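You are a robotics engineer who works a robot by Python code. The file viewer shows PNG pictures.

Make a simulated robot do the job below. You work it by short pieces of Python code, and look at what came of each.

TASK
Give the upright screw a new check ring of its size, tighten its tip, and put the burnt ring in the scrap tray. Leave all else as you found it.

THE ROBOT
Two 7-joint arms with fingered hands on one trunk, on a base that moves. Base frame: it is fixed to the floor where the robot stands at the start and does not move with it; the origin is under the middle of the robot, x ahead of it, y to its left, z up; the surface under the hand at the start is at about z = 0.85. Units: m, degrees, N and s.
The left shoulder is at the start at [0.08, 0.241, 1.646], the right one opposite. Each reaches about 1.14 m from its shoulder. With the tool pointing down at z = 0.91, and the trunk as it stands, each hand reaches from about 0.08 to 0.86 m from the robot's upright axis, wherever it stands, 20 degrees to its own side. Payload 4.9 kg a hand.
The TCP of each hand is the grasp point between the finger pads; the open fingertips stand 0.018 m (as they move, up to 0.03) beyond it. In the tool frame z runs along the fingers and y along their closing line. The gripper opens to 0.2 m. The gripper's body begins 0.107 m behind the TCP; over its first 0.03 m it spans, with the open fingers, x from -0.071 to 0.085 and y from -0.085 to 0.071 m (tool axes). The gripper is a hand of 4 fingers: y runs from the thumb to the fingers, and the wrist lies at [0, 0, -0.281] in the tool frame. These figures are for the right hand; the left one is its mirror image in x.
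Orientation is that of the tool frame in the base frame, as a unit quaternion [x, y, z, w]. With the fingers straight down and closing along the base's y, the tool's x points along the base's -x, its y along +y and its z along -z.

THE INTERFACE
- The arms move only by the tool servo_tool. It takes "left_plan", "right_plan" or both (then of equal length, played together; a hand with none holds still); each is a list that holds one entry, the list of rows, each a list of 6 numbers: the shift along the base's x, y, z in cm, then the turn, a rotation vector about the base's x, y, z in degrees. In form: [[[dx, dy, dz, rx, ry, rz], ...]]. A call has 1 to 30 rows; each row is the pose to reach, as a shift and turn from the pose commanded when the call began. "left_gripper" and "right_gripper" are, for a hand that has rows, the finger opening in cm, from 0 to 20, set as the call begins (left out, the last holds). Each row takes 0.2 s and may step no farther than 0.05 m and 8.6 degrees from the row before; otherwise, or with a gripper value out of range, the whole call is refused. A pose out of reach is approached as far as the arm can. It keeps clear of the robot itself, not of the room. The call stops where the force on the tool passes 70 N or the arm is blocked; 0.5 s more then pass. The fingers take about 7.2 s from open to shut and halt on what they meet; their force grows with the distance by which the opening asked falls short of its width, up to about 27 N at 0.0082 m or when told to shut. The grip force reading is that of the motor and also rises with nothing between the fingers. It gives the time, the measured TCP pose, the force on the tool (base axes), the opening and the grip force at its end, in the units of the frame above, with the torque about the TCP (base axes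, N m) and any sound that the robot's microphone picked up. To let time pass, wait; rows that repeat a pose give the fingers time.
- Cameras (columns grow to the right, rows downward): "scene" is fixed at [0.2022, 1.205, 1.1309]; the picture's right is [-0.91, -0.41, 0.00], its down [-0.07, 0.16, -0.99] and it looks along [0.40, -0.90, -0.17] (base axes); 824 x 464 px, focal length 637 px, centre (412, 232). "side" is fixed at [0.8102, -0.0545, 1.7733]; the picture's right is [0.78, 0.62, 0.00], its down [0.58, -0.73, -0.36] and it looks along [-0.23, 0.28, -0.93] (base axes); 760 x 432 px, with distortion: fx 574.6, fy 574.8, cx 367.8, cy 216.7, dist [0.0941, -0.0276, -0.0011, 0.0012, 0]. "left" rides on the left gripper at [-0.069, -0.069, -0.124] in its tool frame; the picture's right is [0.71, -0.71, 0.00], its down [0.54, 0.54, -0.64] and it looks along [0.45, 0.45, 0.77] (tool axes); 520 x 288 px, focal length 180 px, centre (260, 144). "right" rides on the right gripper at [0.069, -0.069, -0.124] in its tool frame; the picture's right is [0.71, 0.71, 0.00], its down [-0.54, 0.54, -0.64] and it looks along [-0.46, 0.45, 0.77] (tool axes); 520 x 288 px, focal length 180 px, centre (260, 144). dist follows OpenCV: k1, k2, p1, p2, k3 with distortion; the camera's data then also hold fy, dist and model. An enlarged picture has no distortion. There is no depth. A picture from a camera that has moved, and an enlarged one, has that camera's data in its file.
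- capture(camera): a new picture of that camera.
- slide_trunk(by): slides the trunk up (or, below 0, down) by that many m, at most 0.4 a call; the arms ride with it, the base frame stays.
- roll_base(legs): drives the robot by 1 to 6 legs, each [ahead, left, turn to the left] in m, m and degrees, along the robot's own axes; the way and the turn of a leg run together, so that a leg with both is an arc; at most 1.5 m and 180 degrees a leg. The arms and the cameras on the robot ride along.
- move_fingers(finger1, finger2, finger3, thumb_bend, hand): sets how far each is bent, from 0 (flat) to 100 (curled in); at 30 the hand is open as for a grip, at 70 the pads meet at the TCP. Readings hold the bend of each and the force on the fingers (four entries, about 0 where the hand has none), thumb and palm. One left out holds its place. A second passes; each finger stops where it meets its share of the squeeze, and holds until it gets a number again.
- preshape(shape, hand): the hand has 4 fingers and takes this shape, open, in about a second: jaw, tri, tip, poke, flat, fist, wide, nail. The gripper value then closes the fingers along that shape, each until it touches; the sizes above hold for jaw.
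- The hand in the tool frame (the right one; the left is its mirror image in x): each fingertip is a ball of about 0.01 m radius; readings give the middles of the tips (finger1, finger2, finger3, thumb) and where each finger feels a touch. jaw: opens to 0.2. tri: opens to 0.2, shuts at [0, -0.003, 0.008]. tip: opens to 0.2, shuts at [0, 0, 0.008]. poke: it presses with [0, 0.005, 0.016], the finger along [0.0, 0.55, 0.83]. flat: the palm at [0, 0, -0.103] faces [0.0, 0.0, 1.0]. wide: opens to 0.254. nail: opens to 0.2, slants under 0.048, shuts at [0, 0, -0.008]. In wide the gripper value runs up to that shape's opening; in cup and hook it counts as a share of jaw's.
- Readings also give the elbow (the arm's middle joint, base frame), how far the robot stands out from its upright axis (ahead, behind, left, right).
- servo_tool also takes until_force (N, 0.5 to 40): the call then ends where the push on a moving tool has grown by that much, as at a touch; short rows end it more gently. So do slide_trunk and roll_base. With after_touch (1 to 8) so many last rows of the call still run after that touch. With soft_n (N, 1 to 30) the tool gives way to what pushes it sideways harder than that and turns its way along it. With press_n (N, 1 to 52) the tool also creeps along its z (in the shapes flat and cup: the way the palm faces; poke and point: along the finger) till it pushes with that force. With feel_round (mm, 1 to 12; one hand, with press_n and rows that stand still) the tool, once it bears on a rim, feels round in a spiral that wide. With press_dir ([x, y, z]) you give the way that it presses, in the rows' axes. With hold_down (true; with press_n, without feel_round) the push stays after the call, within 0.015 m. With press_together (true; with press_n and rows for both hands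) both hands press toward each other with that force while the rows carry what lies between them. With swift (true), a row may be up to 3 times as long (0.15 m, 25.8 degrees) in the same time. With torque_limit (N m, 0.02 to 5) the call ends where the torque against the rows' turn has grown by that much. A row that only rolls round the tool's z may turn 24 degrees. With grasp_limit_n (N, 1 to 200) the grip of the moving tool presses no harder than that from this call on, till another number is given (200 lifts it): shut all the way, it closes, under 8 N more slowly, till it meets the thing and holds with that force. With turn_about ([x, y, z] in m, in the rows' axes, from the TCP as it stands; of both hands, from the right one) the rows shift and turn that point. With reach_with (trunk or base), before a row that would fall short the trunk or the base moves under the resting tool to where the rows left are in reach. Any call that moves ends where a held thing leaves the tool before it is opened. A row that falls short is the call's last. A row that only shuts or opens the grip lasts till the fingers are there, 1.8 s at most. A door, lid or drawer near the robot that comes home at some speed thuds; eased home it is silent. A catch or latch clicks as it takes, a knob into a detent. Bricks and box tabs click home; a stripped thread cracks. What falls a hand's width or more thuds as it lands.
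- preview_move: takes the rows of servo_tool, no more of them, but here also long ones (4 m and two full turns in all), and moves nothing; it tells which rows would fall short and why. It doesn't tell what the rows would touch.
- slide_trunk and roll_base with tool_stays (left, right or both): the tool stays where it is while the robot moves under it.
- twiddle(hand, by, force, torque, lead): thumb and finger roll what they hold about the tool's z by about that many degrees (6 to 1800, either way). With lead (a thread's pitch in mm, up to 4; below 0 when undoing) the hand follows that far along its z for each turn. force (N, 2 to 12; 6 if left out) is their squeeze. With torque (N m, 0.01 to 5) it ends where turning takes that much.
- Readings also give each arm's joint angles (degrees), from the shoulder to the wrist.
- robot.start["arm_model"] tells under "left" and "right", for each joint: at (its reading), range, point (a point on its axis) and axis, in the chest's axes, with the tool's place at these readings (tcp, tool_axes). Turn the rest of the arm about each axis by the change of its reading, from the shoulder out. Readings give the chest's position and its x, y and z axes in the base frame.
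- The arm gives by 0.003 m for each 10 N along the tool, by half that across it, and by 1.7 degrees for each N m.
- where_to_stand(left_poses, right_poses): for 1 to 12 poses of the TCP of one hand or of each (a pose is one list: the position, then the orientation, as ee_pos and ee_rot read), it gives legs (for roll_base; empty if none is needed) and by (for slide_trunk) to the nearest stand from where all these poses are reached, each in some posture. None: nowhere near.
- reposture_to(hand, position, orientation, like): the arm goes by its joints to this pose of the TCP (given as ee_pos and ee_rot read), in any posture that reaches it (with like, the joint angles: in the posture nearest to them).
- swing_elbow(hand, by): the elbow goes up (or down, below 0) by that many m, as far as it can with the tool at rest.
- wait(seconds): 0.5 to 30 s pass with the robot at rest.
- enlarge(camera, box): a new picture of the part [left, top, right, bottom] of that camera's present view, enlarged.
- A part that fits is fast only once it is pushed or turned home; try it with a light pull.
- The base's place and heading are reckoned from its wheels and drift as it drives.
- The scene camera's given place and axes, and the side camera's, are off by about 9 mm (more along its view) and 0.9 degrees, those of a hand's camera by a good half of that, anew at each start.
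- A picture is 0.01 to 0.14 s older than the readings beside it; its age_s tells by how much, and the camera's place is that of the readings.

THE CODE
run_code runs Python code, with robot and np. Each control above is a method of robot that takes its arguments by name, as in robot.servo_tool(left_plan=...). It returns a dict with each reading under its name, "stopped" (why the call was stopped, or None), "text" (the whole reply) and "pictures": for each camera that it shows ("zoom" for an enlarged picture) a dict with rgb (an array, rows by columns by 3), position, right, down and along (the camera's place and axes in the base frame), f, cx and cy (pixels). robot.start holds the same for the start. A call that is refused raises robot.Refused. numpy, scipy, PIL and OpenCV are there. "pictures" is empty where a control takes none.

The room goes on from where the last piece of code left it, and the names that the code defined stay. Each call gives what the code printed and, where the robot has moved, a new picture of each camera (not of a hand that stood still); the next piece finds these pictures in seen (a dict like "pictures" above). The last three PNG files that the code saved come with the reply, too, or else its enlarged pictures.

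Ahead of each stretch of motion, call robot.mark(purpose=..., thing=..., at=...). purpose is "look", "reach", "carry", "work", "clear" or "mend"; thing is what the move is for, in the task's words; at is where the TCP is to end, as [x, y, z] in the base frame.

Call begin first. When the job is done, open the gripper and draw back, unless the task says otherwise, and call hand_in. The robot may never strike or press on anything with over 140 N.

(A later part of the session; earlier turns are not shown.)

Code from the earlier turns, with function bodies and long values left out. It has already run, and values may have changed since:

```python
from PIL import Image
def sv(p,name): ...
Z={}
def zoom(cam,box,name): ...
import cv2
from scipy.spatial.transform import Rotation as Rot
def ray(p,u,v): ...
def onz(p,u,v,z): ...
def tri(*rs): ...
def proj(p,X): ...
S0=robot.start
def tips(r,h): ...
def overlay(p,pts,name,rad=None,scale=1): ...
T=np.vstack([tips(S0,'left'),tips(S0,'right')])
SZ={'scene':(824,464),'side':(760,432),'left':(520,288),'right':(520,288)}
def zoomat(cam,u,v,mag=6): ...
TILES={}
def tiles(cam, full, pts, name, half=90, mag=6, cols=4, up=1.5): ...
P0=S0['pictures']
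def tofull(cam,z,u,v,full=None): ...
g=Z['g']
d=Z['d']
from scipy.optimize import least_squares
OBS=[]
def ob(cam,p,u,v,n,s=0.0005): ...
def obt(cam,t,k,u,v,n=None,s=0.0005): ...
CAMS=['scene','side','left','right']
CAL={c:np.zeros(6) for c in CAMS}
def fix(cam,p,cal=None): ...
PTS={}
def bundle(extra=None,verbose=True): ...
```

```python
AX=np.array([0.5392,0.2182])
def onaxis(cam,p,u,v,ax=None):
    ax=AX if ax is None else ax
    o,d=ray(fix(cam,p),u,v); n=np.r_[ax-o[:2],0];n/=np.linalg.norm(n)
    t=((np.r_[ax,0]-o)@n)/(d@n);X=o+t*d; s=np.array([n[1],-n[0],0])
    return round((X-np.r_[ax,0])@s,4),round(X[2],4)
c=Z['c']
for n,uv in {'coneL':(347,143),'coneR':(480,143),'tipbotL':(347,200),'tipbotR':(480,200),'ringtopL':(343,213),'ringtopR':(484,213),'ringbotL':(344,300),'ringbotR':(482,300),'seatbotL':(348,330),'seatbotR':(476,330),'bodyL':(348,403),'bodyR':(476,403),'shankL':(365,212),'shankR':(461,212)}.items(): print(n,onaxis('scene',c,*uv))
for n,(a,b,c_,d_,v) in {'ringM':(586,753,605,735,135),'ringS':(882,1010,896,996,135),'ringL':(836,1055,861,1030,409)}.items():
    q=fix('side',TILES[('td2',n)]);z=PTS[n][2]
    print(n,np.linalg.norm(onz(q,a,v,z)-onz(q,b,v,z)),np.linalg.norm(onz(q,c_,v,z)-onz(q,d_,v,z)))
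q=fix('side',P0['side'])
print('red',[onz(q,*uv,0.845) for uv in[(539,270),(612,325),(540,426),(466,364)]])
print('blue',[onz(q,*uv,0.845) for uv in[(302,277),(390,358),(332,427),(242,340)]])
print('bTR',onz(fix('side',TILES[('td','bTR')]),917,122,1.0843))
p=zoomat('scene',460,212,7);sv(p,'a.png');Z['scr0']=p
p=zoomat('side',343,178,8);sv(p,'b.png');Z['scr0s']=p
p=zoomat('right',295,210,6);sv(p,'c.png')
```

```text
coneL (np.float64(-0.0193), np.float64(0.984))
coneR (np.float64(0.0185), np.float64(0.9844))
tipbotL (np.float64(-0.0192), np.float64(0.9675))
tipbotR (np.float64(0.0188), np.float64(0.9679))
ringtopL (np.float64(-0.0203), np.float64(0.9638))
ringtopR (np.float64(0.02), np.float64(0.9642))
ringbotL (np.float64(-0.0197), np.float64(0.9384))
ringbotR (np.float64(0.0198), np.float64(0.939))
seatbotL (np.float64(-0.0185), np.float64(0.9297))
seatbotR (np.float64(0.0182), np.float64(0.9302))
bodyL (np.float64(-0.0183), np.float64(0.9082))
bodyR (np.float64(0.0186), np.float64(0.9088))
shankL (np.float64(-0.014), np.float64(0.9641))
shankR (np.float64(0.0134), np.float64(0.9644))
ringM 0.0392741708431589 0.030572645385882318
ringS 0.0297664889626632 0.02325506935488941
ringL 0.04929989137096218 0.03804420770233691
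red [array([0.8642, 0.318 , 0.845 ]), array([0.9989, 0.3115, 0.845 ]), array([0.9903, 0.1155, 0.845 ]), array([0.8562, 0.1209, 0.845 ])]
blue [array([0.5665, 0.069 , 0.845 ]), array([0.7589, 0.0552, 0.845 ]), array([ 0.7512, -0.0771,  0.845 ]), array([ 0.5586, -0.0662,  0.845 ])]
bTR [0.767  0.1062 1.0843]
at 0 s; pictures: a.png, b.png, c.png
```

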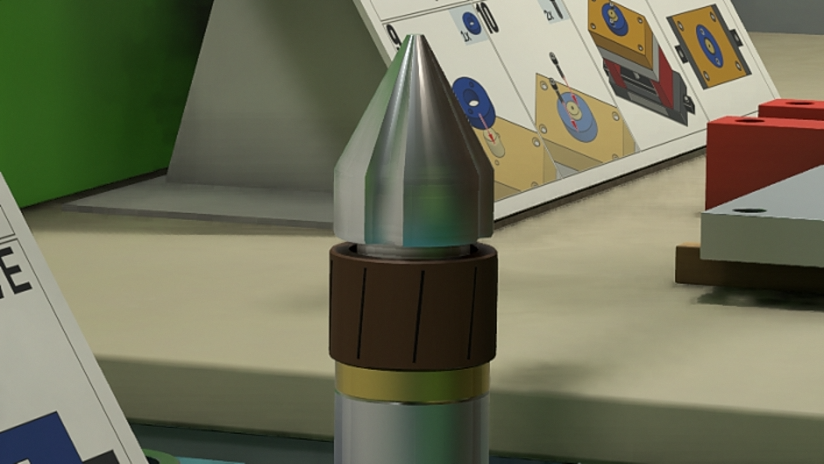

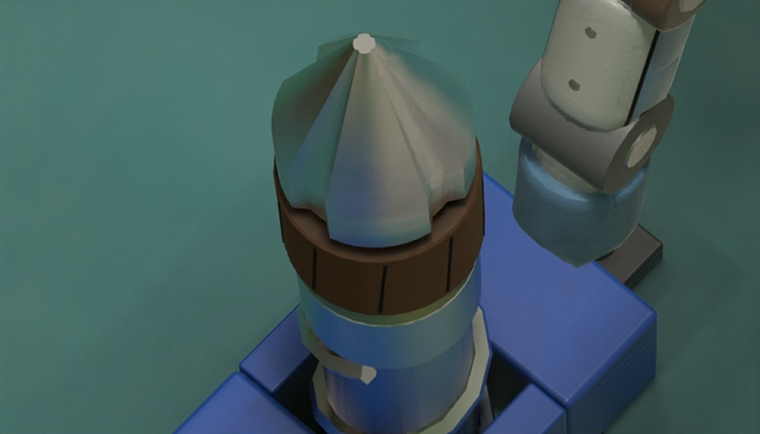

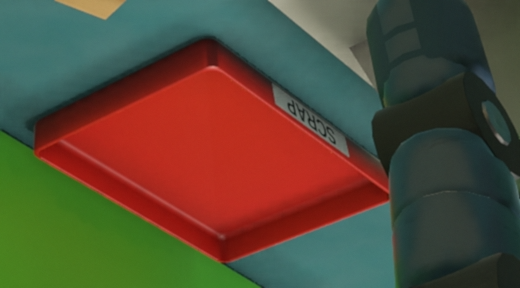

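```python
p=zoomat('scene',320,278,6);sv(p,'a.png')
p=zoomat('left',182,96,6);sv(p,'b.png')
p=zoomat('scene',290,30,3);sv(p,'c.png')
q=fix('side',P0['side'])
print('wall',[onz(q,*uv,0.821) for uv in[(694,236),(620,335),(553,431)]])
DOWN=[0,1,0,0]
def qz(a,tilt=None):
    R=Rot.from_euler('z',a,degrees=True)*Rot.from_quat(DOWN)
    if tilt is not None: R=Rot.from_rotvec(tilt,degrees=True)*R
    return R
for P in ([0.90,0.16,0.86],[0.92,0.17,0.86],[0.539,0.218,0.96],[0.587,0,0.85],[0.836,0,0.9]):
    r=robot.where_to_stand(right_poses=[P+list(qz(0).as_quat())]);print(P,r['text'])
```

```text
wall [array([1.0335, 0.5362, 0.821 ]), array([1.0212, 0.3148, 0.821 ]), array([1.0136, 0.1261, 0.821 ])]
[0.9, 0.16, 0.86] legs: [[0.15, 0.15, 0.0], [0.0, 0.0, 15.0]]
by: -0.3
[0.92, 0.17, 0.86] legs: [[0.15, 0.15, 0.0], [0.0, 0.0, 15.0]]
by: -0.4
[0.539, 0.218, 0.96] legs: [[0.075, 0.075, 0.0]]
by: 0.0
[0.587, 0, 0.85] legs: []
by: -0.1
[0.836, 0, 0.9] legs: [[0.075, 0.075, 0.0], [0.0, 0.0, 15.0]]
by: -0.2
at 0 s; pictures: scene, side, a.png, b.png, c.png
```

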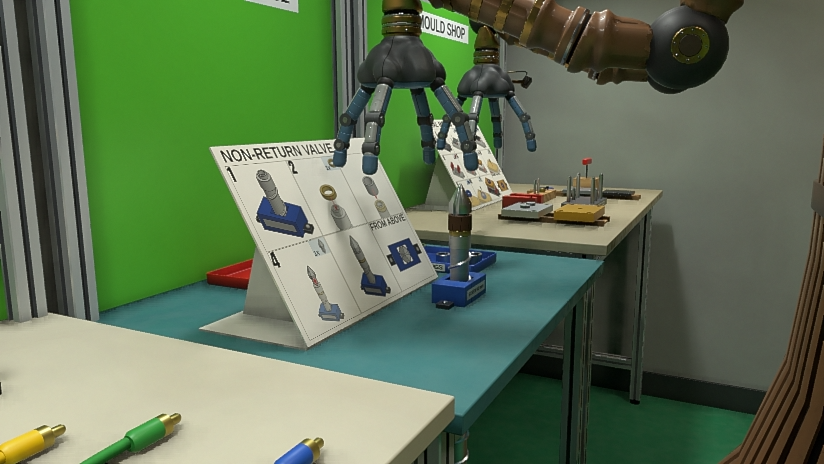

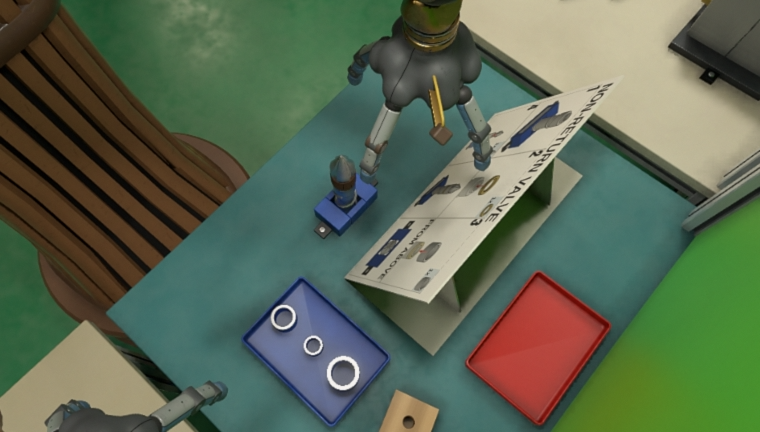

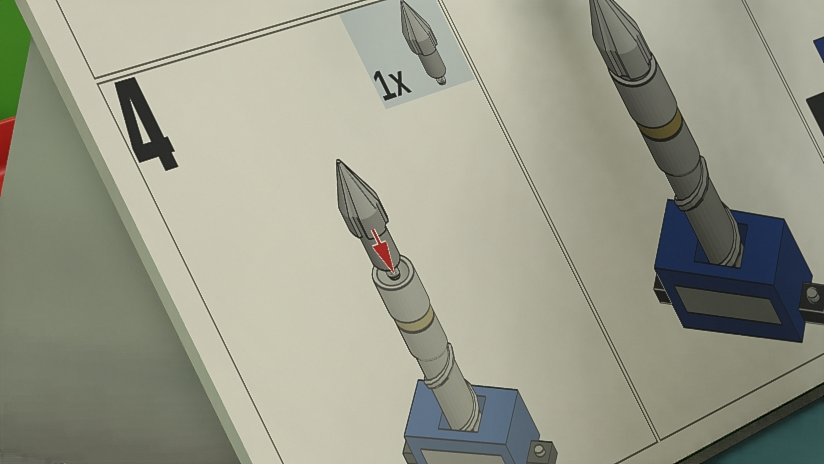

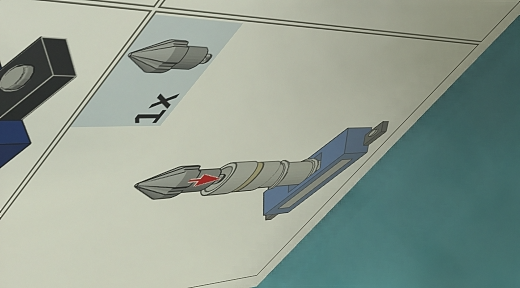

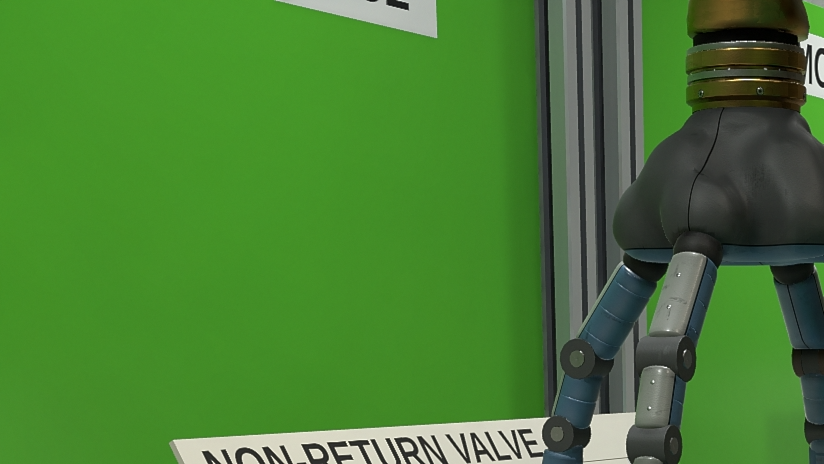

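```python
AM=S0['arm_model']
def fk(h,q,cp,cR):
    m=AM[h];R=np.eye(3);t=np.zeros(3);pts=[]
    for i in range(7):
        p=np.array(m['point'][i]);a=np.array(m['axis'][i]);a=a/np.linalg.norm(a)
        pts.append(R@p+t)
        Ri=Rot.from_rotvec(a*np.radians(q[i]-m['at'][i])).as_matrix()
        t=R@(p-Ri@p)+t;R=R@Ri
    pts.append(R@np.array(m['tcp'])+t)
    return cp+np.array(pts)@cR.T, cR@R@np.array(m['tool_axes']).T
def chest(r): return np.array(r['chest position']),np.array(r['chest axes']).T
pts,R=fk('left',S0['left_joint angles'],*chest(S0));print(pts,R)
# trunk outline from the scene picture
for uv in[(815,190),(808,240),(795,290),(780,350),(760,405),(735,455)]: print(uv,onaxis('scene',P0['scene'],*uv,ax=np.array([0.,0.])))
q=fix('scene',P0['scene'])
print('leg t2 far',onz(q,636,403,0))
for uv in[(563,330),(590,330),(563,455),(585,455)]: print('leg',onaxis('scene',P0['scene'],*uv,ax=np.array([0.39,-0.14])))
q=fix('side',P0['side'])
for z in(0.15,0.25,0.35): print(z,[ (onz(q,*uv,z)[:2],round(np.linalg.norm(onz(q,*uv,z)[:2]),3)) for uv in[(185,133),(248,175),(38,270),(60,338)]])
p=robot.enlarge(camera='scene',box=[360,0,760,200])['pictures']['zoom'];sv(p,'a.png');Z['arm']=p
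p=robot.enlarge(camera='scene',box=[424,230,824,464])['pictures']['zoom'];sv(p,'b.png')
```

```text
[[0.0794 0.2413 1.7554]
 [0.0795 0.2413 1.6451]
 [0.1057 0.2416 1.5135]
 [0.2072 0.249  1.2145]
 [0.3428 0.2713 1.2306]
 [0.5953 0.3154 1.3451]
 [0.5956 0.3153 1.2751]
 [0.5962 0.3153 1.0644]] [[-1.     -0.0012  0.0031]
 [-0.0012  1.     -0.0002]
 [-0.0031 -0.0002 -1.    ]]
(815, 190) (np.float64(-0.0051), np.float64(1.0061))
(808, 240) (np.float64(-0.007), np.float64(0.9229))
(795, 290) (np.float64(-0.0175), np.float64(0.8357))
(780, 350) (np.float64(-0.0299), np.float64(0.7266))
(760, 405) (np.float64(-0.0513), np.float64(0.6195))
(735, 455) (np.float64(-0.0827), np.float64(0.5134))
leg t2 far [ 0.3218 -1.3285  0.    ]
leg (np.float64(-0.0325), np.float64(0.6681))
leg (np.float64(0.0238), np.float64(0.6731))
leg (np.float64(-0.0206), np.float64(0.3753))
leg (np.float64(0.0269), np.float64(0.3824))
0.15 [(array([-0.2135,  0.2919]), np.float64(0.362)), (array([0.0402, 0.3059]), np.float64(0.308)), (array([-0.2224, -0.2813]), np.float64(0.359)), (array([-0.026 , -0.3715]), np.float64(0.372))]
0.25 [(array([-0.1501,  0.2704]), np.float64(0.309)), (array([0.0879, 0.2836]), np.float64(0.297)), (array([-0.1584, -0.2672]), np.float64(0.311)), (array([ 0.0258, -0.3518]), np.float64(0.353))]
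0.35 [(array([-0.0867,  0.249 ]), np.float64(0.264)), (array([0.1356, 0.2613]), np.float64(0.294)), (array([-0.0944, -0.2531]), np.float64(0.27)), (array([ 0.0776, -0.3321]), np.float64(0.341))]
at 0 s; pictures: a.png, b.png
```

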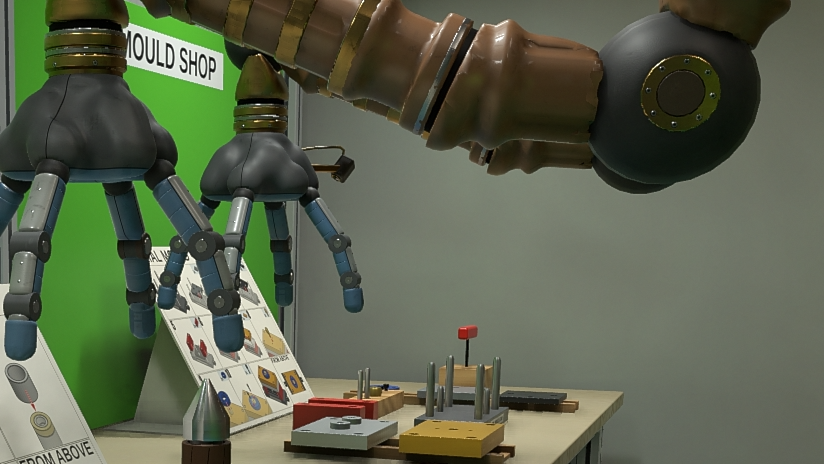

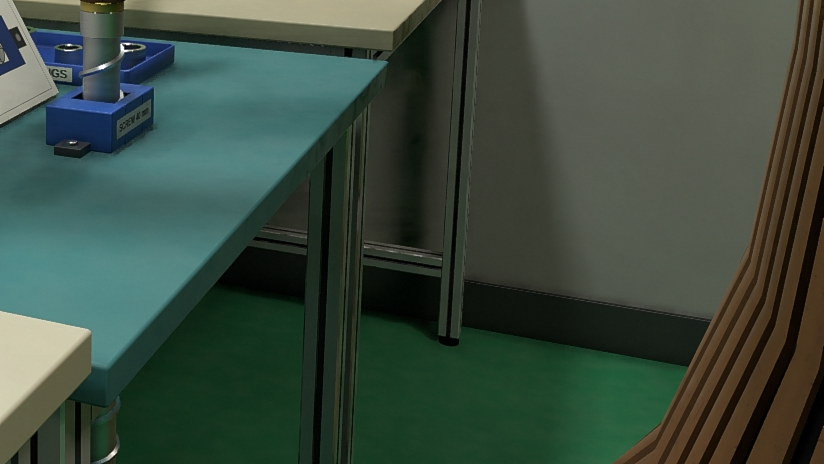

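```python
p=robot.enlarge(camera='side',box=[0,100,400,380])['pictures']['zoom'];
circ=[[0.3*np.cos(a),0.3*np.sin(a),0.25] for a in np.linspace(0,6.28,40)]
overlay(fix('side',p),circ,'a')
BL,BR,TL,TR=PTS['bBL'],PTS['bBR'],PTS['bTL'],np.array([0.767,0.1062,1.0843])
BOARD=np.array([(BR*(1-s)+BL*s)*(1-t)+(TR*(1-s)+TL*s)*t for s in np.linspace(0,1,30) for t in np.linspace(0,1,25)])
def segd(a,b,P):
    t=np.clip((P-a)@(b-a)/((b-a)@(b-a)),0,1);return np.linalg.norm(P-a-np.outer(t,b-a),axis=1),t
def ik(h,P,R,cp,cR,q0,w=0.0005):
    lo,hi=np.array(AM[h]['range']).T
    def f(q):
        pts,Rq=fk(h,q,cp,cR)
        return np.r_[(pts[-1]-P)*10,Rot.from_matrix(Rq@R.as_matrix().T).as_rotvec()*3,(q-q0)*w*0.1]
    s=least_squares(f,np.clip(q0,lo+1.1,hi-1.1),bounds=(lo+1,hi-1))
    return s.x,np.linalg.norm(s.fun[:6])/10
def clear_board(h,q,cp,cR):
    pts,R=fk(h,q,cp,cR)
    d,t=segd(pts[3],pts[5],BOARD);c1=(d-(0.055-0.02*t)).min()
    d,t=segd(pts[5],pts[7]-R[:,2]*0.165,BOARD);c2=(d-0.04).min()
    d,t=segd(pts[7]-R[:,2]*0.14,pts[7]-R[:,2]*0.06,BOARD);c3=(d-0.085).min()
    return np.round([c1,c2,c3],3),pts[3]
for base,dz in [((0,0,0),-0.3),((0.1,0.15,0),-0.1),((0.1,0.15,15),0),((0.1,0.15,15),-0.1),((0.15,0.2,15),0),((0.15,0.2,25),0),((0.18,0.22,10),0)]:
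    cR=Rot.from_euler('z',base[2],degrees=True).as_matrix();cp=np.array([base[0],base[1],1.645+dz])+cR@[0.0056,0,0]
    for tilt in([0,0,0],[10,-10,0],[15,-15,0],[20,-10,0]):
        q,e=ik('right',np.array([0.91,0.175,0.855]),qz(45,tilt),cp,cR,np.array([30,40,-10,50,0,-70,-40.]))
        print(base,dz,tilt,round(e,3),q.round(0),*clear_board('right',q,cp,cR))
    for z in(0.984,1.06):
        q,e=ik('left',np.r_[AX,z],qz(0),cp,cR,np.array(S0['left_joint angles']));print('   left',round(e,3),q.round(0))
    for P in(np.r_[AX,0.96],[0.587,0,0.85]):
        q,e=ik('right',np.array(P),qz(45),cp,cR,np.array(S0['right_joint angles']));print('   right',round(e,3),q.round(0))
```

```text
(0, 0, 0) -0.3 [0, 0, 0] 0.066 [ -23.   72.  -42.   11.   40.  -73. -104.] [0.037 0.029 0.024] [ 0.47   -0.0454  1.2409]
(0, 0, 0) -0.3 [10, -10, 0] 0.021 [ -22.   71.  -38.   11.   40.  -64. -107.] [0.025 0.036 0.045] [ 0.4728 -0.0559  1.2325]
(0, 0, 0) -0.3 [15, -15, 0] 0.0 [ -23.   68.   -9.   13.   17.  -62. -112.] [0.02  0.037 0.056] [ 0.4724 -0.0642  1.2187]
(0, 0, 0) -0.3 [20, -10, 0] 0.01 [ -20.   70.  -29.   11.   43.  -61. -115.] [0.039 0.051 0.058] [ 0.4799 -0.0766  1.2257]
   left 0.0 [ -63.   58.   82.  126.  -67. -114.   34.]
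   left 0.0 [ -60.   67.   77.  127.  -79. -114.   28.]
   right 0.0 [  -7.   54.  -61.   92.   51. -114.  -54.]
   right 0.0 [  23.   36.  -67.  103.   36. -114.  -79.]
(0.1, 0.15, 0) -0.1 [0, 0, 0] 0.011 [ -16.   58.  -41.   11.   38.  -65. -111.] [0.072 0.087 0.069] [0.5521 0.0447 1.3346]
(0.1, 0.15, 0) -0.1 [10, -10, 0] 0.0 [  -6.   40.  -29.   44.   24.  -68. -110.] [0.029 0.059 0.063] [ 0.4946 -0.0379  1.2298]
(0.1, 0.15, 0) -0.1 [15, -15, 0] 0.0 [  -1.   36.  -33.   52.   26.  -63. -111.] [0.018 0.037 0.056] [ 0.4688 -0.0652  1.2029]
(0.1, 0.15, 0) -0.1 [20, -10, 0] 0.0 [  -3.   38.  -26.   46.   32.  -65. -118.] [0.037 0.061 0.067] [ 0.4841 -0.0573  1.2171]
   left 0.0 [  65.  -24.  -75.  122.  -25. -114.   88.]
   left 0.0 [  79.  -40.  -82.  129.  -44. -114.   69.]
   right 0.0 [  18.   11.  -66.  110.   11. -114.  -83.]
   right 0.0 [   7.   -5.  -18.  105.   -2. -100. -124.]
(0.1, 0.15, 15) 0 [0, 0, 0] 0.009 [   0.   50.  -46.   11.   41.  -57. -111.] [0.085 0.09  0.071] [0.5826 0.0592 1.3826]
(0.1, 0.15, 15) 0 [10, -10, 0] 0.0 [  10.   32.  -28.   43.   21.  -60. -113.] [0.04  0.059 0.063] [ 0.5085 -0.0203  1.2884]
(0.1, 0.15, 15) 0 [15, -15, 0] 0.0 [  15.   28.  -31.   49.   24.  -55. -115.] [0.024 0.037 0.056] [ 0.4795 -0.0421  1.2665]
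(0.1, 0.15, 15) 0 [20, -10, 0] 0.0 [  13.   31.  -24.   43.   31.  -57. -124.] [0.043 0.061 0.067] [ 0.4997 -0.0355  1.2805]
   left 0.0 [ -24.    1.  -15.  103.    1. -105.  114.]
   left 0.0 [  28.   12.  -75.  111.   12. -114.  126.]
   right 0.0 [   1.   -6.  -27.  107.   -3. -102.  -95.]
   right 0.0 [  11.  -13.   -5.   99.   -1.  -86. -126.]
(0.1, 0.15, 15) -0.1 [0, 0, 0] 0.0 [   8.   39.  -29.   47.   18.  -83. -107.] [0.042 0.099 0.08 ] [ 0.5458 -0.0039  1.2225]
(0.1, 0.15, 15) -0.1 [10, -10, 0] 0.0 [  18.   29.  -33.   64.   20.  -76. -109.] [0.018 0.059 0.063] [ 0.4888 -0.0503  1.1722]
(0.1, 0.15, 15) -0.1 [15, -15, 0] 0.0 [  21.   25.  -34.   69.   21.  -71. -111.] [0.011 0.037 0.056] [ 0.4596 -0.0626  1.1541]
(0.1, 0.15, 15) -0.1 [20, -10, 0] 0.0 [  20.   27.  -29.   65.   28.  -72. -116.] [0.031 0.061 0.067] [ 0.4753 -0.0621  1.1633]
   left 0.0 [  31.   21.  -84.  113.   24. -114.  137.]
   left 0.0 [  27.   39.  -87.  119.   44. -114.  156.]
   right 0.0 [  56.  -14.  -74.  119.  -15. -114. -109.]
   right 0.0 [  11.  -13.   -5.  113.   -1. -100. -126.]
(0.15, 0.2, 15) 0 [0, 0, 0] 0.0 [  12.   32.  -30.   46.   16.  -75. -110.] [0.061 0.099 0.08 ] [0.5536 0.0228 1.284 ]
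(0.15, 0.2, 15) 0 [10, -10, 0] 0.0 [  22.   21.  -33.   61.   18.  -67. -115.] [0.03  0.059 0.063] [ 0.4882 -0.013   1.2428]
(0.15, 0.2, 15) 0 [15, -15, 0] 0.0 [  25.   17.  -32.   65.   20.  -61. -120.] [0.018 0.037 0.056] [ 0.458  -0.0193  1.2293]
(0.15, 0.2, 15) 0 [20, -10, 0] 0.0 [  24.   20.  -28.   60.   28.  -64. -125.] [0.036 0.061 0.067] [ 0.4794 -0.0215  1.2386]
   left 0.0 [ -27.   -1.  -20.  106.   -0. -105.  122.]
   left 0.0 [  33.   13.  -89.  114.   14. -114.  137.]
   right 0.0 [  -1.  -16.  -21.  116.   -6. -101. -100.]
   right 0.0 [   9.  -20.    2.  104.    1.  -85. -131.]
(0.15, 0.2, 25) 0 [0, 0, 0] 0.0 [  27.   24.  -29.   58.   12.  -79. -112.] [0.05  0.099 0.08 ] [0.5397 0.0281 1.2517]
(0.15, 0.2, 25) 0 [10, -10, 0] 0.0 [  32.   14.  -25.   69.   13.  -70. -120.] [0.025 0.059 0.063] [0.4732 0.015  1.2218]
(0.15, 0.2, 25) 0 [15, -15, 0] 0.0 [  33.   10.  -22.   73.   16.  -65. -125.] [0.013 0.037 0.056] [0.4443 0.0147 1.2127]
(0.15, 0.2, 25) 0 [20, -10, 0] 0.0 [  34.   13.  -21.   68.   24.  -68. -129.] [0.029 0.061 0.067] [0.4672 0.0081 1.2198]
   left 0.0 [ -34.    4.  -21.  101.    2. -104.  121.]
   left 0.0 [  -1.   11.  -60.  109.   10. -114.  129.]
   right 0.0 [   2.  -22.  -14.  120.   -5.  -99. -100.]
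   right 0.0 [  11.  -24.   10.  107.    4.  -83. -131.]
(0.18, 0.22, 10) 0 [0, 0, 0] 0.0 [  10.   29.  -33.   50.   16.  -76. -110.] [0.058 0.099 0.08 ] [0.5513 0.0187 1.2737]
(0.18, 0.22, 10) 0 [10, -10, 0] 0.0 [  20.   20.  -35.   64.   17.  -67. -115.] [0.029 0.059 0.063] [ 0.4856 -0.0112  1.2364]
(0.18, 0.22, 10) 0 [15, -15, 0] 0.0 [  23.   15.  -33.   67.   19.  -62. -120.] [0.016 0.037 0.056] [ 0.4551 -0.0149  1.224 ]
(0.18, 0.22, 10) 0 [20, -10, 0] 0.0 [  22.   18.  -30.   63.   28.  -65. -125.] [0.034 0.061 0.067] [ 0.4768 -0.0187  1.2327]
   left 0.0 [ -23.   -6.  -23.  110.   -2. -105.  126.]
   left 0.0 [  36.  -14.  -74.  119.  -15. -114.  111.]
   right 0.0 [  -4.  -18.  -22.  117.   -7. -100. -102.]
   right 0.0 [   6.  -21.    2.  105.    1.  -84. -133.]
at 0 s; pictures: a.png
```

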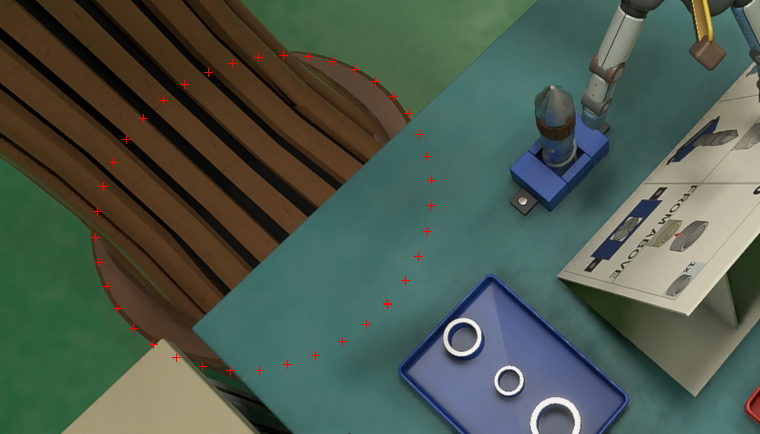

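```python
from scipy.interpolate import PchipInterpolator
LAST=S0
def yaw_of(r,h):
    R=Rot.from_quat(r[h+'_ee_rot'])*Rot.from_quat(DOWN).inv(); return R.as_euler('ZYX',degrees=True)
def show(r,hs=('left','right')):
    global LAST;LAST=r
    print('t',r['time_s'],'stopped:',r['stopped'],'chest',r['chest position'])
    for h in hs:
        print(h,'pos',r[h+'_ee_pos'],'ypr',yaw_of(r,h).round(1),'F',r[h+'_force'],'T',r[h+'_torque'],'w',r[h+'_grip_width'],'gf',r[h+'_grip_force'])
        print('   ff',r[h+'_finger forces'],'tips',r[h+'_fingertips'],'q',r[h+'_joint angles'])
    known=set(S0.keys())
    for k in r:
        if k not in known: print('  ',k,':',r[k])
def ss(t): t=np.clip(t,0,1);return t*t*(3-2*t)
def trap(t,a=0.15):
    t=np.clip(t,0,1);v=1/(1-a)
    return np.where(t<a,v*t*t/(2*a),np.where(t>1-a,1-v*(1-t)**2/(2*a),v*(t-a/2)))
p0=np.array(S0['left_ee_pos']);G=np.r_[AX,0.983]
rowsA=[]
for i in range(1,31):
    xy=(G-p0)[:2]*ss(i/21);z=(G-p0)[2]*ss((i-18)/12);yw=-183*float(trap(i/26,0.12))
    rowsA.append([xy[0]*100,xy[1]*100,z*100,0,0,yw])
r=robot.preview_move(left_plan=[rowsA]);print(r['text'])
```

```text
every row is in reach
left fingertips at the last pose, as now bent (base frame): [[0.428, 0.223, 0.976], [0.532, 0.108, 0.976], [0.648, 0.212, 0.976], [0.544, 0.328, 0.976]]
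at 0 s; pictures: scene, side
```

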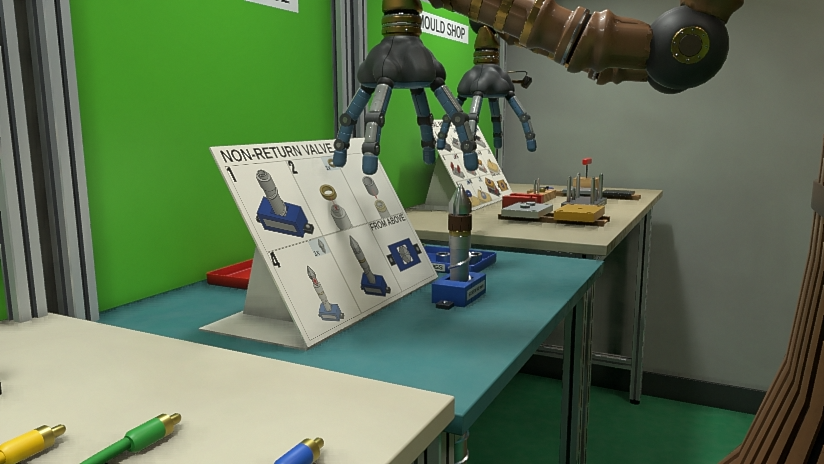

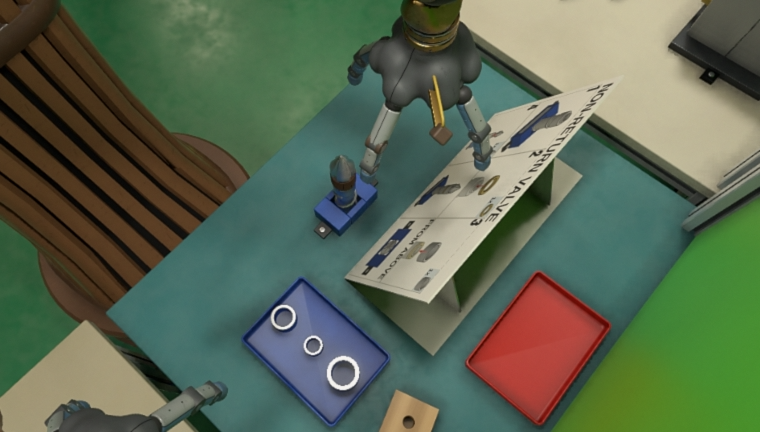

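```python
robot.mark(purpose='reach',thing="the screw's tip",at=list(G))
r=robot.servo_tool(left_plan=[rowsA],left_gripper=5.6);show(r,['left']);print(r['text'])
def scr(name='a',z=0.97,mag=5):
    uv=proj(fix('scene',P0['scene']),np.r_[AX,z]);p=zoomat('scene',*uv,mag);Z[name]=p;return p
p=scr();overlay(fix('scene',p),list(tips(r,'left'))+[r['left_ee_pos']],'a',0.01)
p=zoomat('left',260,144,2);Z['b']=p;overlay(fix('left',p),list(tips(r,'left'))+[PTS['apex']],'b')
```

```text
t 8.4 stopped: None chest [0.004, 0.0004, 1.646]
left pos [0.5377, 0.2174, 0.9849] ypr [177.1   0.1   0.1] F [-0.7, -0.4, 0.1] T [0.0, 0.03, -0.01] w 0.0572 gf 0.1
   ff [0.0, 0.0, 0.0, 0.0, 0.0, 0.0] tips [[-0.0372, -0.0008, 0.0083], [0.0002, 0.0372, 0.0072], [0.0366, -0.0004, 0.0081], [0.0002, -0.0387, 0.0078]] q [69.8, 1.4, -73.8, 104.8, 1.4, -104.9, -88.6]
   left joints allow a turn about the tool's z of : [160.0, -260.0]
time_s: 8.4
left_ee_pos: [0.5377, 0.2174, 0.9849]
left_ee_rot: [1.0, -0.025, 0.001, 0.001]
left_force: [-0.7, -0.4, 0.1]
left_torque: [0.0, 0.03, -0.01]
left_grip_width: 0.0572
left_grip_force: 0.1
left_shape: jaw
left_bend: [59.0, 59.0, 59.0, 58.0]
left_finger forces: [0.0, 0.0, 0.0, 0.0, 0.0, 0.0]
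left_fingertips: [[-0.0372, -0.0008, 0.0083], [0.0002, 0.0372, 0.0072], [0.0366, -0.0004, 0.0081], [0.0002, -0.0387, 0.0078]]
left_joint angles: [69.8, 1.4, -73.8, 104.8, 1.4, -104.9, -88.6]
left_elbow: [0.124, 0.2475, 1.2]
right_ee_pos: [0.6359, -0.2347, 1.0626]
right_ee_rot: [0.0, 1.0, 0.0, -0.001]
right_force: [0.7, -0.8, -0.2]
right_torque: [0.01, 0.01, -0.01]
right_grip_width: 0.2002
right_grip_force: 0.0
right_shape: jaw
right_bend: [30.0, 30.0, 30.0, 30.0]
right_finger forces: [0.0, 0.0, 0.0, 0.0, 0.0, 0.1]
right_fingertips: [[0.1087, -0.0009, 0.0075], [0.0005, 0.1096, 0.0083], [-0.109, 0.0001, 0.0084], [-0.0007, -0.1101, 0.0078]]
right_joint angles: [13.3, 15.4, -16.9, 97.8, 4.8, -112.5, -85.2]
right_elbow: [0.2372, -0.2637, 1.2252]
left joints allow a turn about the tool's z of: [160.0, -260.0]
trunk travel left (down, up): [-0.663, 0.177]
robot x, y, heading: [-0.001, -0.0014, -0.1]
stands out: [0.756, 0.3, 0.341, 0.356]
chest position: [0.004, 0.0004, 1.646]
chest axes: [[1.0, 0.0, -0.0033], [0.0, 1.0, 0.0001], [0.0033, -0.0001, 1.0]]
at 8 s; pictures: scene, left, side, a.png, b.png
```

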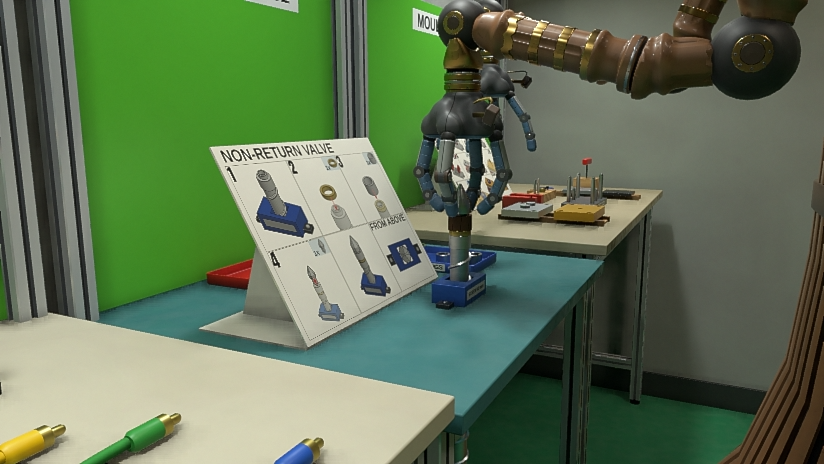

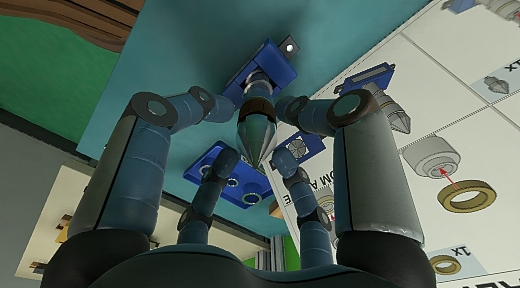

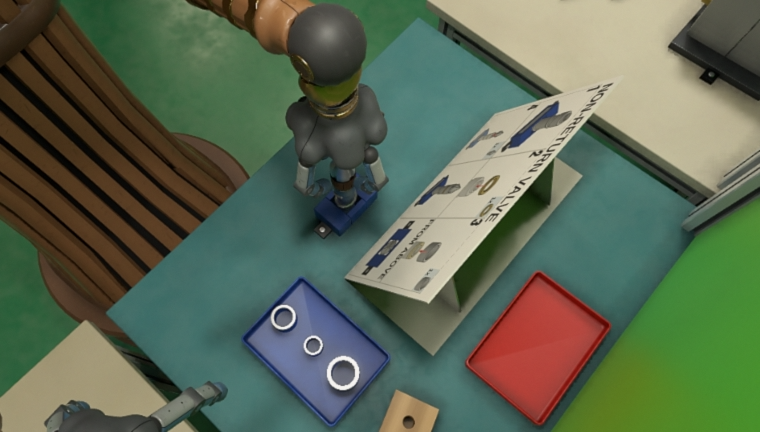

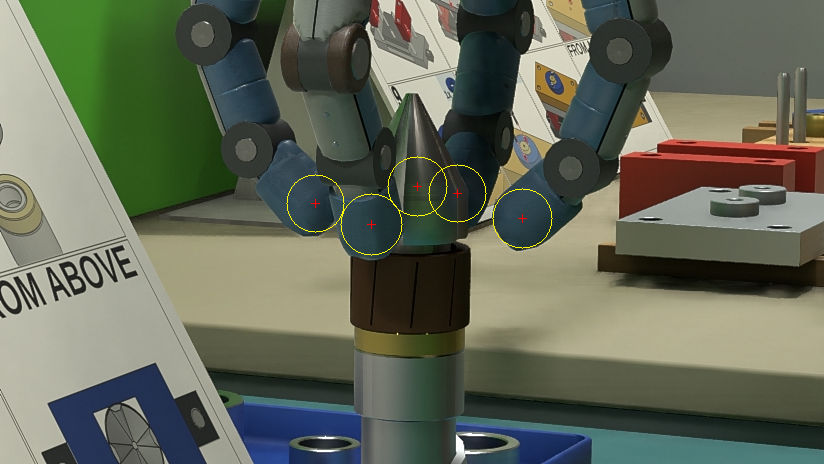

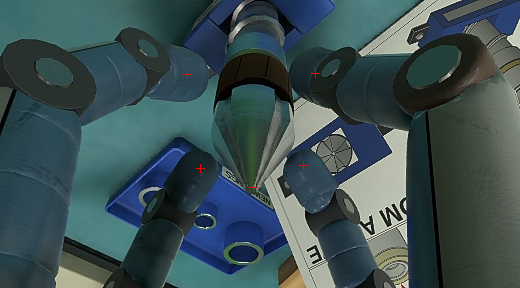

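```python
P1=dict(seen);R1=LAST;T1=tips(R1,'left')
q=fix('left',P1['left'])
tiles('left',P1['left'],{'f1':proj(q,T1[0]),'f2':proj(q,T1[1]),'f3':proj(q,T1[2]),'th':proj(q,T1[3]),'apex':proj(q,PTS['apex']),'boltL':proj(q,PTS['boltL']),'ringL':proj(q,PTS['ringL']),'tabFR':proj(q,PTS['tabFR'])},'u1',half=120,up=1.125)
for t in T1: print(0.01*TILES[('u1','f1')]['f']/((t-q['position'])@q['along']))
q=fix('side',P1['side'])
p=zoomat('side',*proj(q,np.r_[AX,0.975]),6);Z['u1s']=p;overlay(fix('side',p),T1,'b',0.01)
```

```text
80.52409022067751
65.88517320914666
65.88711996022823
80.93797253886817
at 8 s; pictures: u1.png, b.png
```

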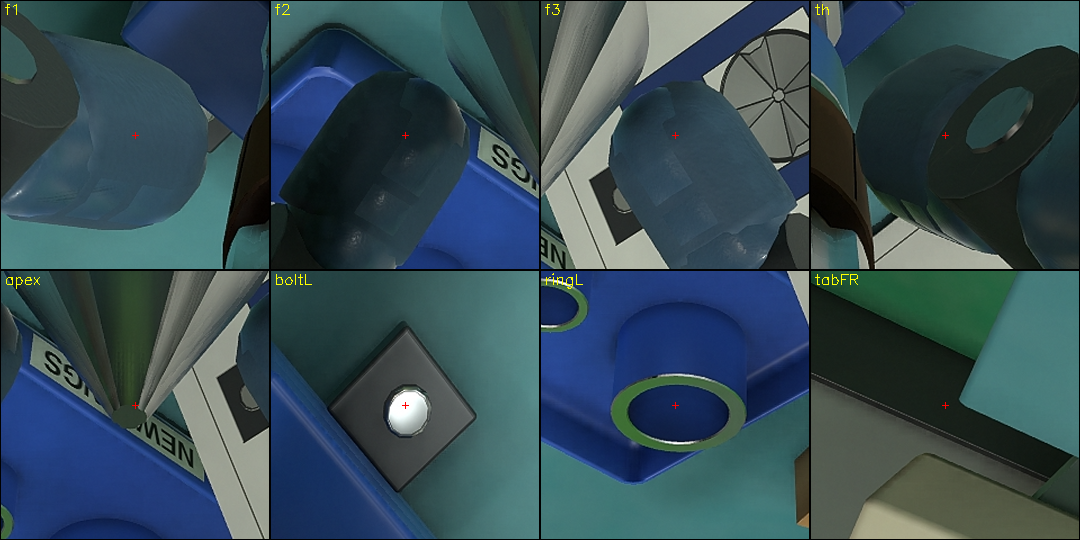

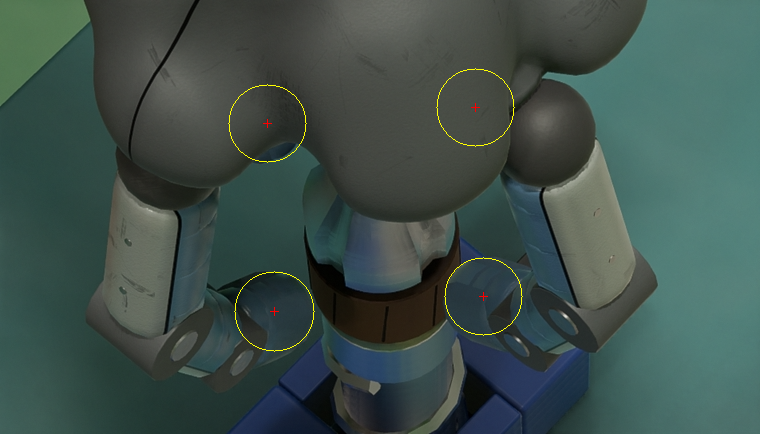

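```python
obt('left','u1','f1',122,138,T1[0],.001);obt('left','u1','f2',400,139,T1[1],.001);obt('left','u1','f3',677,147,T1[2],.001);obt('left','u1','th',941,135,T1[3],.001)
obt('left','u1','apex',129,416,s=.0003);obt('left','u1','boltL',407,412);obt('left','u1','ringL',678.5,413);obt('left','u1','tabFR',957,403,s=.0015)
bundle()
print(T1.mean(0))
```

```text
scene [ 0.0011  0.0083 -0.0044] [-0.3514  0.5752  0.2835]
side [-0.0014  0.0024  0.0103] [-0.2138 -0.1321  0.5556]
left [ 0.0055 -0.002  -0.0031] [ 0.2339 -0.4109  0.0814]
right [ 0.0008 -0.0071 -0.0067] [ 0.1016  0.5072 -0.4981]
apex [0.5399 0.2179 1.0155] [0.0003 0.0004 0.0006]
bBL [0.6417 0.5322 0.8253] [0.0007 0.0011 0.001 ]
bBR [0.6187 0.1138 0.8258] [0.0006 0.0008 0.001 ]
bTL [0.7907 0.5235 1.085 ] [0.0012 0.0014 0.0009]
boltL [0.5436 0.2797 0.8317] [0.0004 0.0003 0.001 ]
boltR [0.5363 0.1565 0.8316] [0.0006 0.0006 0.001 ]
foot [0.8333 0.5207 0.8234] [0.0011 0.0012 0.0011]
footR [0.8098 0.1031 0.8233] [0.001  0.0009 0.0012]
hold [0.5139 0.2687 0.8554] [0.0006 0.0006 0.0009]
hole [ 0.8368 -0.0015  0.8507] [0.0011 0.001  0.0015]
ringL [ 0.7169 -0.0074  0.8567] [0.0009 0.0009 0.0012]
ringM [0.5876 0.0004 0.8501] [0.0007 0.001  0.0015]
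ringS [ 0.652  -0.0033  0.8419] [0.0008 0.001  0.0018]
t2 [ 0.3468 -0.1898  0.851 ] [0.0014 0.0022 0.0018]
tabFL [0.3952 0.6257 0.8208] [0.0016 0.0022 0.0013]
tabFR [ 0.3482 -0.1681  0.8208] [0.0012 0.002  0.0013]
 res scene [ 0.7447 -0.2341  1.0538] [0.001  0.0003]
 res side [0.6006 0.2051 1.0541] [ 0.0012 -0.0025]
 res side [0.7102 0.3151 1.0533] [-0.0009 -0.0021]
 res side [ 0.6352 -0.1246  1.0541] [-0.0027  0.003 ]
 res scene bBL [ 0.0005 -0.0002]
 res left [0.5743 0.216  0.9769] [-0.0009 -0.001 ]
[0.5377 0.2181 0.977 ]
at 8 s; pictures: none, as the robot has not moved
```

```python
AX=PTS['apex'][:2].copy()
robot.mark(purpose='reach',thing="the screw's tip",at=[AX[0],AX[1],0.984])
d=(np.r_[AX,0.984]-np.array(LAST['left_ee_pos']))*100
rows=[list(d*min(i/3,1))+[0,0,0] for i in range(1,8)]
r=robot.servo_tool(left_plan=[rows],left_gripper=2.2);show(r,['left']);print(tips(r,'left'),tips(r,'left').mean(0))
p=scr();overlay(fix('scene',p),list(tips(r,'left')),'a')
```

```text
t 10.7 stopped: None chest [0.0037, 0.0007, 1.646]
left pos [0.5393, 0.2189, 0.9802] ypr [177.4   0.    0. ] F [-5.3, 0.3, 0.0] T [-0.04, 0.03, 0.07] w 0.038 gf 26.3
   ff [21.9, 22.1, 21.5, 0.0, 22.1, 0.0] tips [[-0.0252, -0.0001, 0.0053], [-0.0002, 0.026, 0.0074], [0.0257, 0.0, 0.0073], [0.0, -0.0264, 0.0073]] q [69.3, 2.2, -73.9, 104.1, 2.2, -104.6, -87.6]
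   left_mean force : [-4.74, 0.1, -0.34]
   left_touch : [[-0.0197, 0.0003, 0.0059], [0.0001, 0.0194, 0.0065], [0.0185, -0.0002, 0.0069], [0.0015, -0.0192, 0.0066]]
   right_mean force : [-0.09, -0.07, -0.03]
   left joints allow a turn about the tool's z of : [160.0, -260.0]
[[0.5141 0.2202 0.9749]
 [0.5379 0.1929 0.9728]
 [0.565  0.2177 0.9729]
 [0.5405 0.2453 0.9729]] [0.5394 0.219  0.9734]
at 11 s; pictures: scene, left, side, a.png
```

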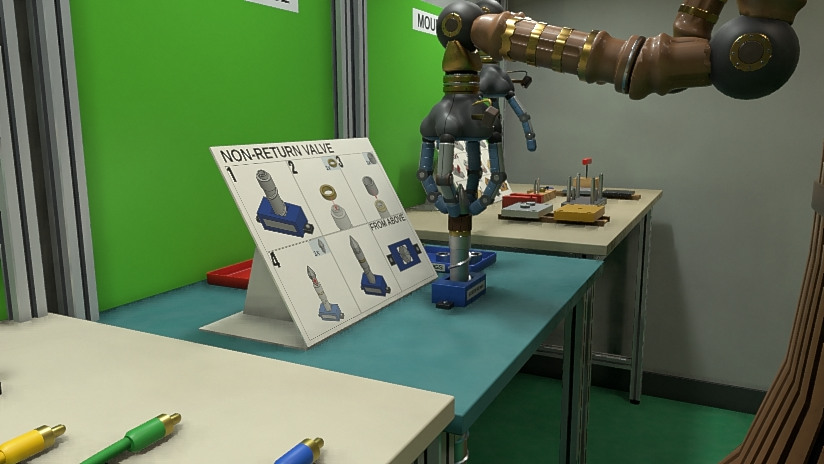

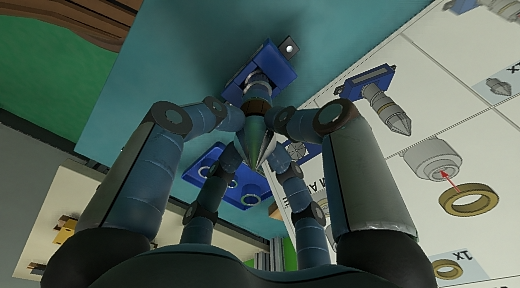

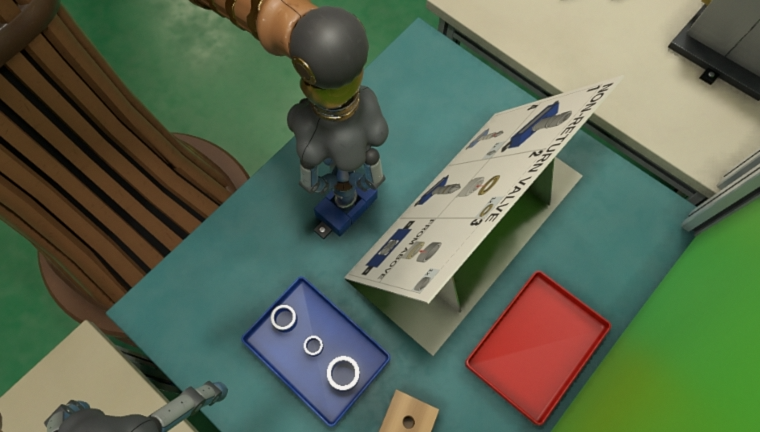

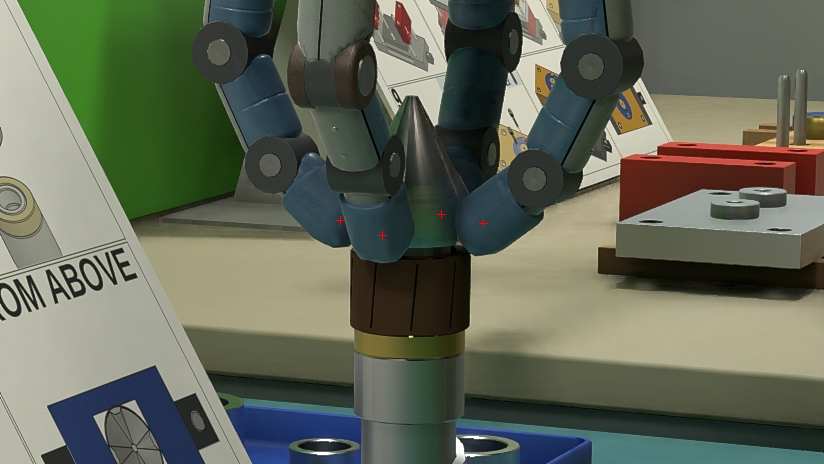

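```python
CMD={'left':np.r_[G+d/100],'right':np.array(S0['right_ee_pos'])};YAW={'left':-183.,'right':0.}
print(CMD)
robot.mark(purpose='work',thing="the screw's tip",at=[AX[0],AX[1],0.982])
angs=[2,4,7,10,14,19,24,30]
rows=[[-0.1*min((i+1)/2,1),0,0,0,0,a] for i,a in enumerate(angs)]
r=robot.servo_tool(left_plan=[rows],torque_limit=1.0);show(r,['left']);print(r['text'][:300])
p=scr('a',0.94,3);sv(p,'a.png')
p=zoomat('left',258,130,3);sv(p,'b.png')
```

```text
{'left': array([0.5414, 0.2187, 0.9821]), 'right': array([ 0.6357, -0.2342,  1.0624])}
t 12.7 stopped: None chest [0.0044, 0.0004, 1.646]
left pos [0.5392, 0.2172, 0.9818] ypr [-153.    0.    0.] F [-1.6, -1.5, 0.0] T [-0.01, -0.09, -0.05] w 0.0382 gf 27.1
   ff [17.5, 23.0, 25.4, 0.0, 22.9, 0.0] tips [[-0.0237, -0.0001, 0.0061], [-0.0004, 0.0249, 0.006], [0.0274, -0.0001, 0.0071], [-0.0007, -0.0256, 0.0058]] q [66.0, 1.5, -70.1, 104.2, 1.6, -104.7, -58.5]
   left_touch : [[-0.018, -0.0019, 0.0059], [-0.0002, 0.0186, 0.0063], [0.0197, 0.0007, 0.0071], [0.0008, -0.0186, 0.0062]]
   left joints allow a turn about the tool's z of : [190.0, -230.0]
time_s: 12.7
left_ee_pos: [0.5392, 0.2172, 0.9818]
left_ee_rot: [0.972, 0.233, 0.0, 0.0]
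left_force: [-1.6, -1.5, 0.0]
left_torque: [-0.01, -0.09, -0.05]
left_grip_width: 0.0382
left_grip_force: 27.1
left_shape: jaw
left_bend: [65.0, 65.0, 64.0, 62.0]
left_finger forces: [17.5, 23.0, 25.4, 0.0, 22.9
at 13 s; pictures: scene, left, side, a.png, b.png
```

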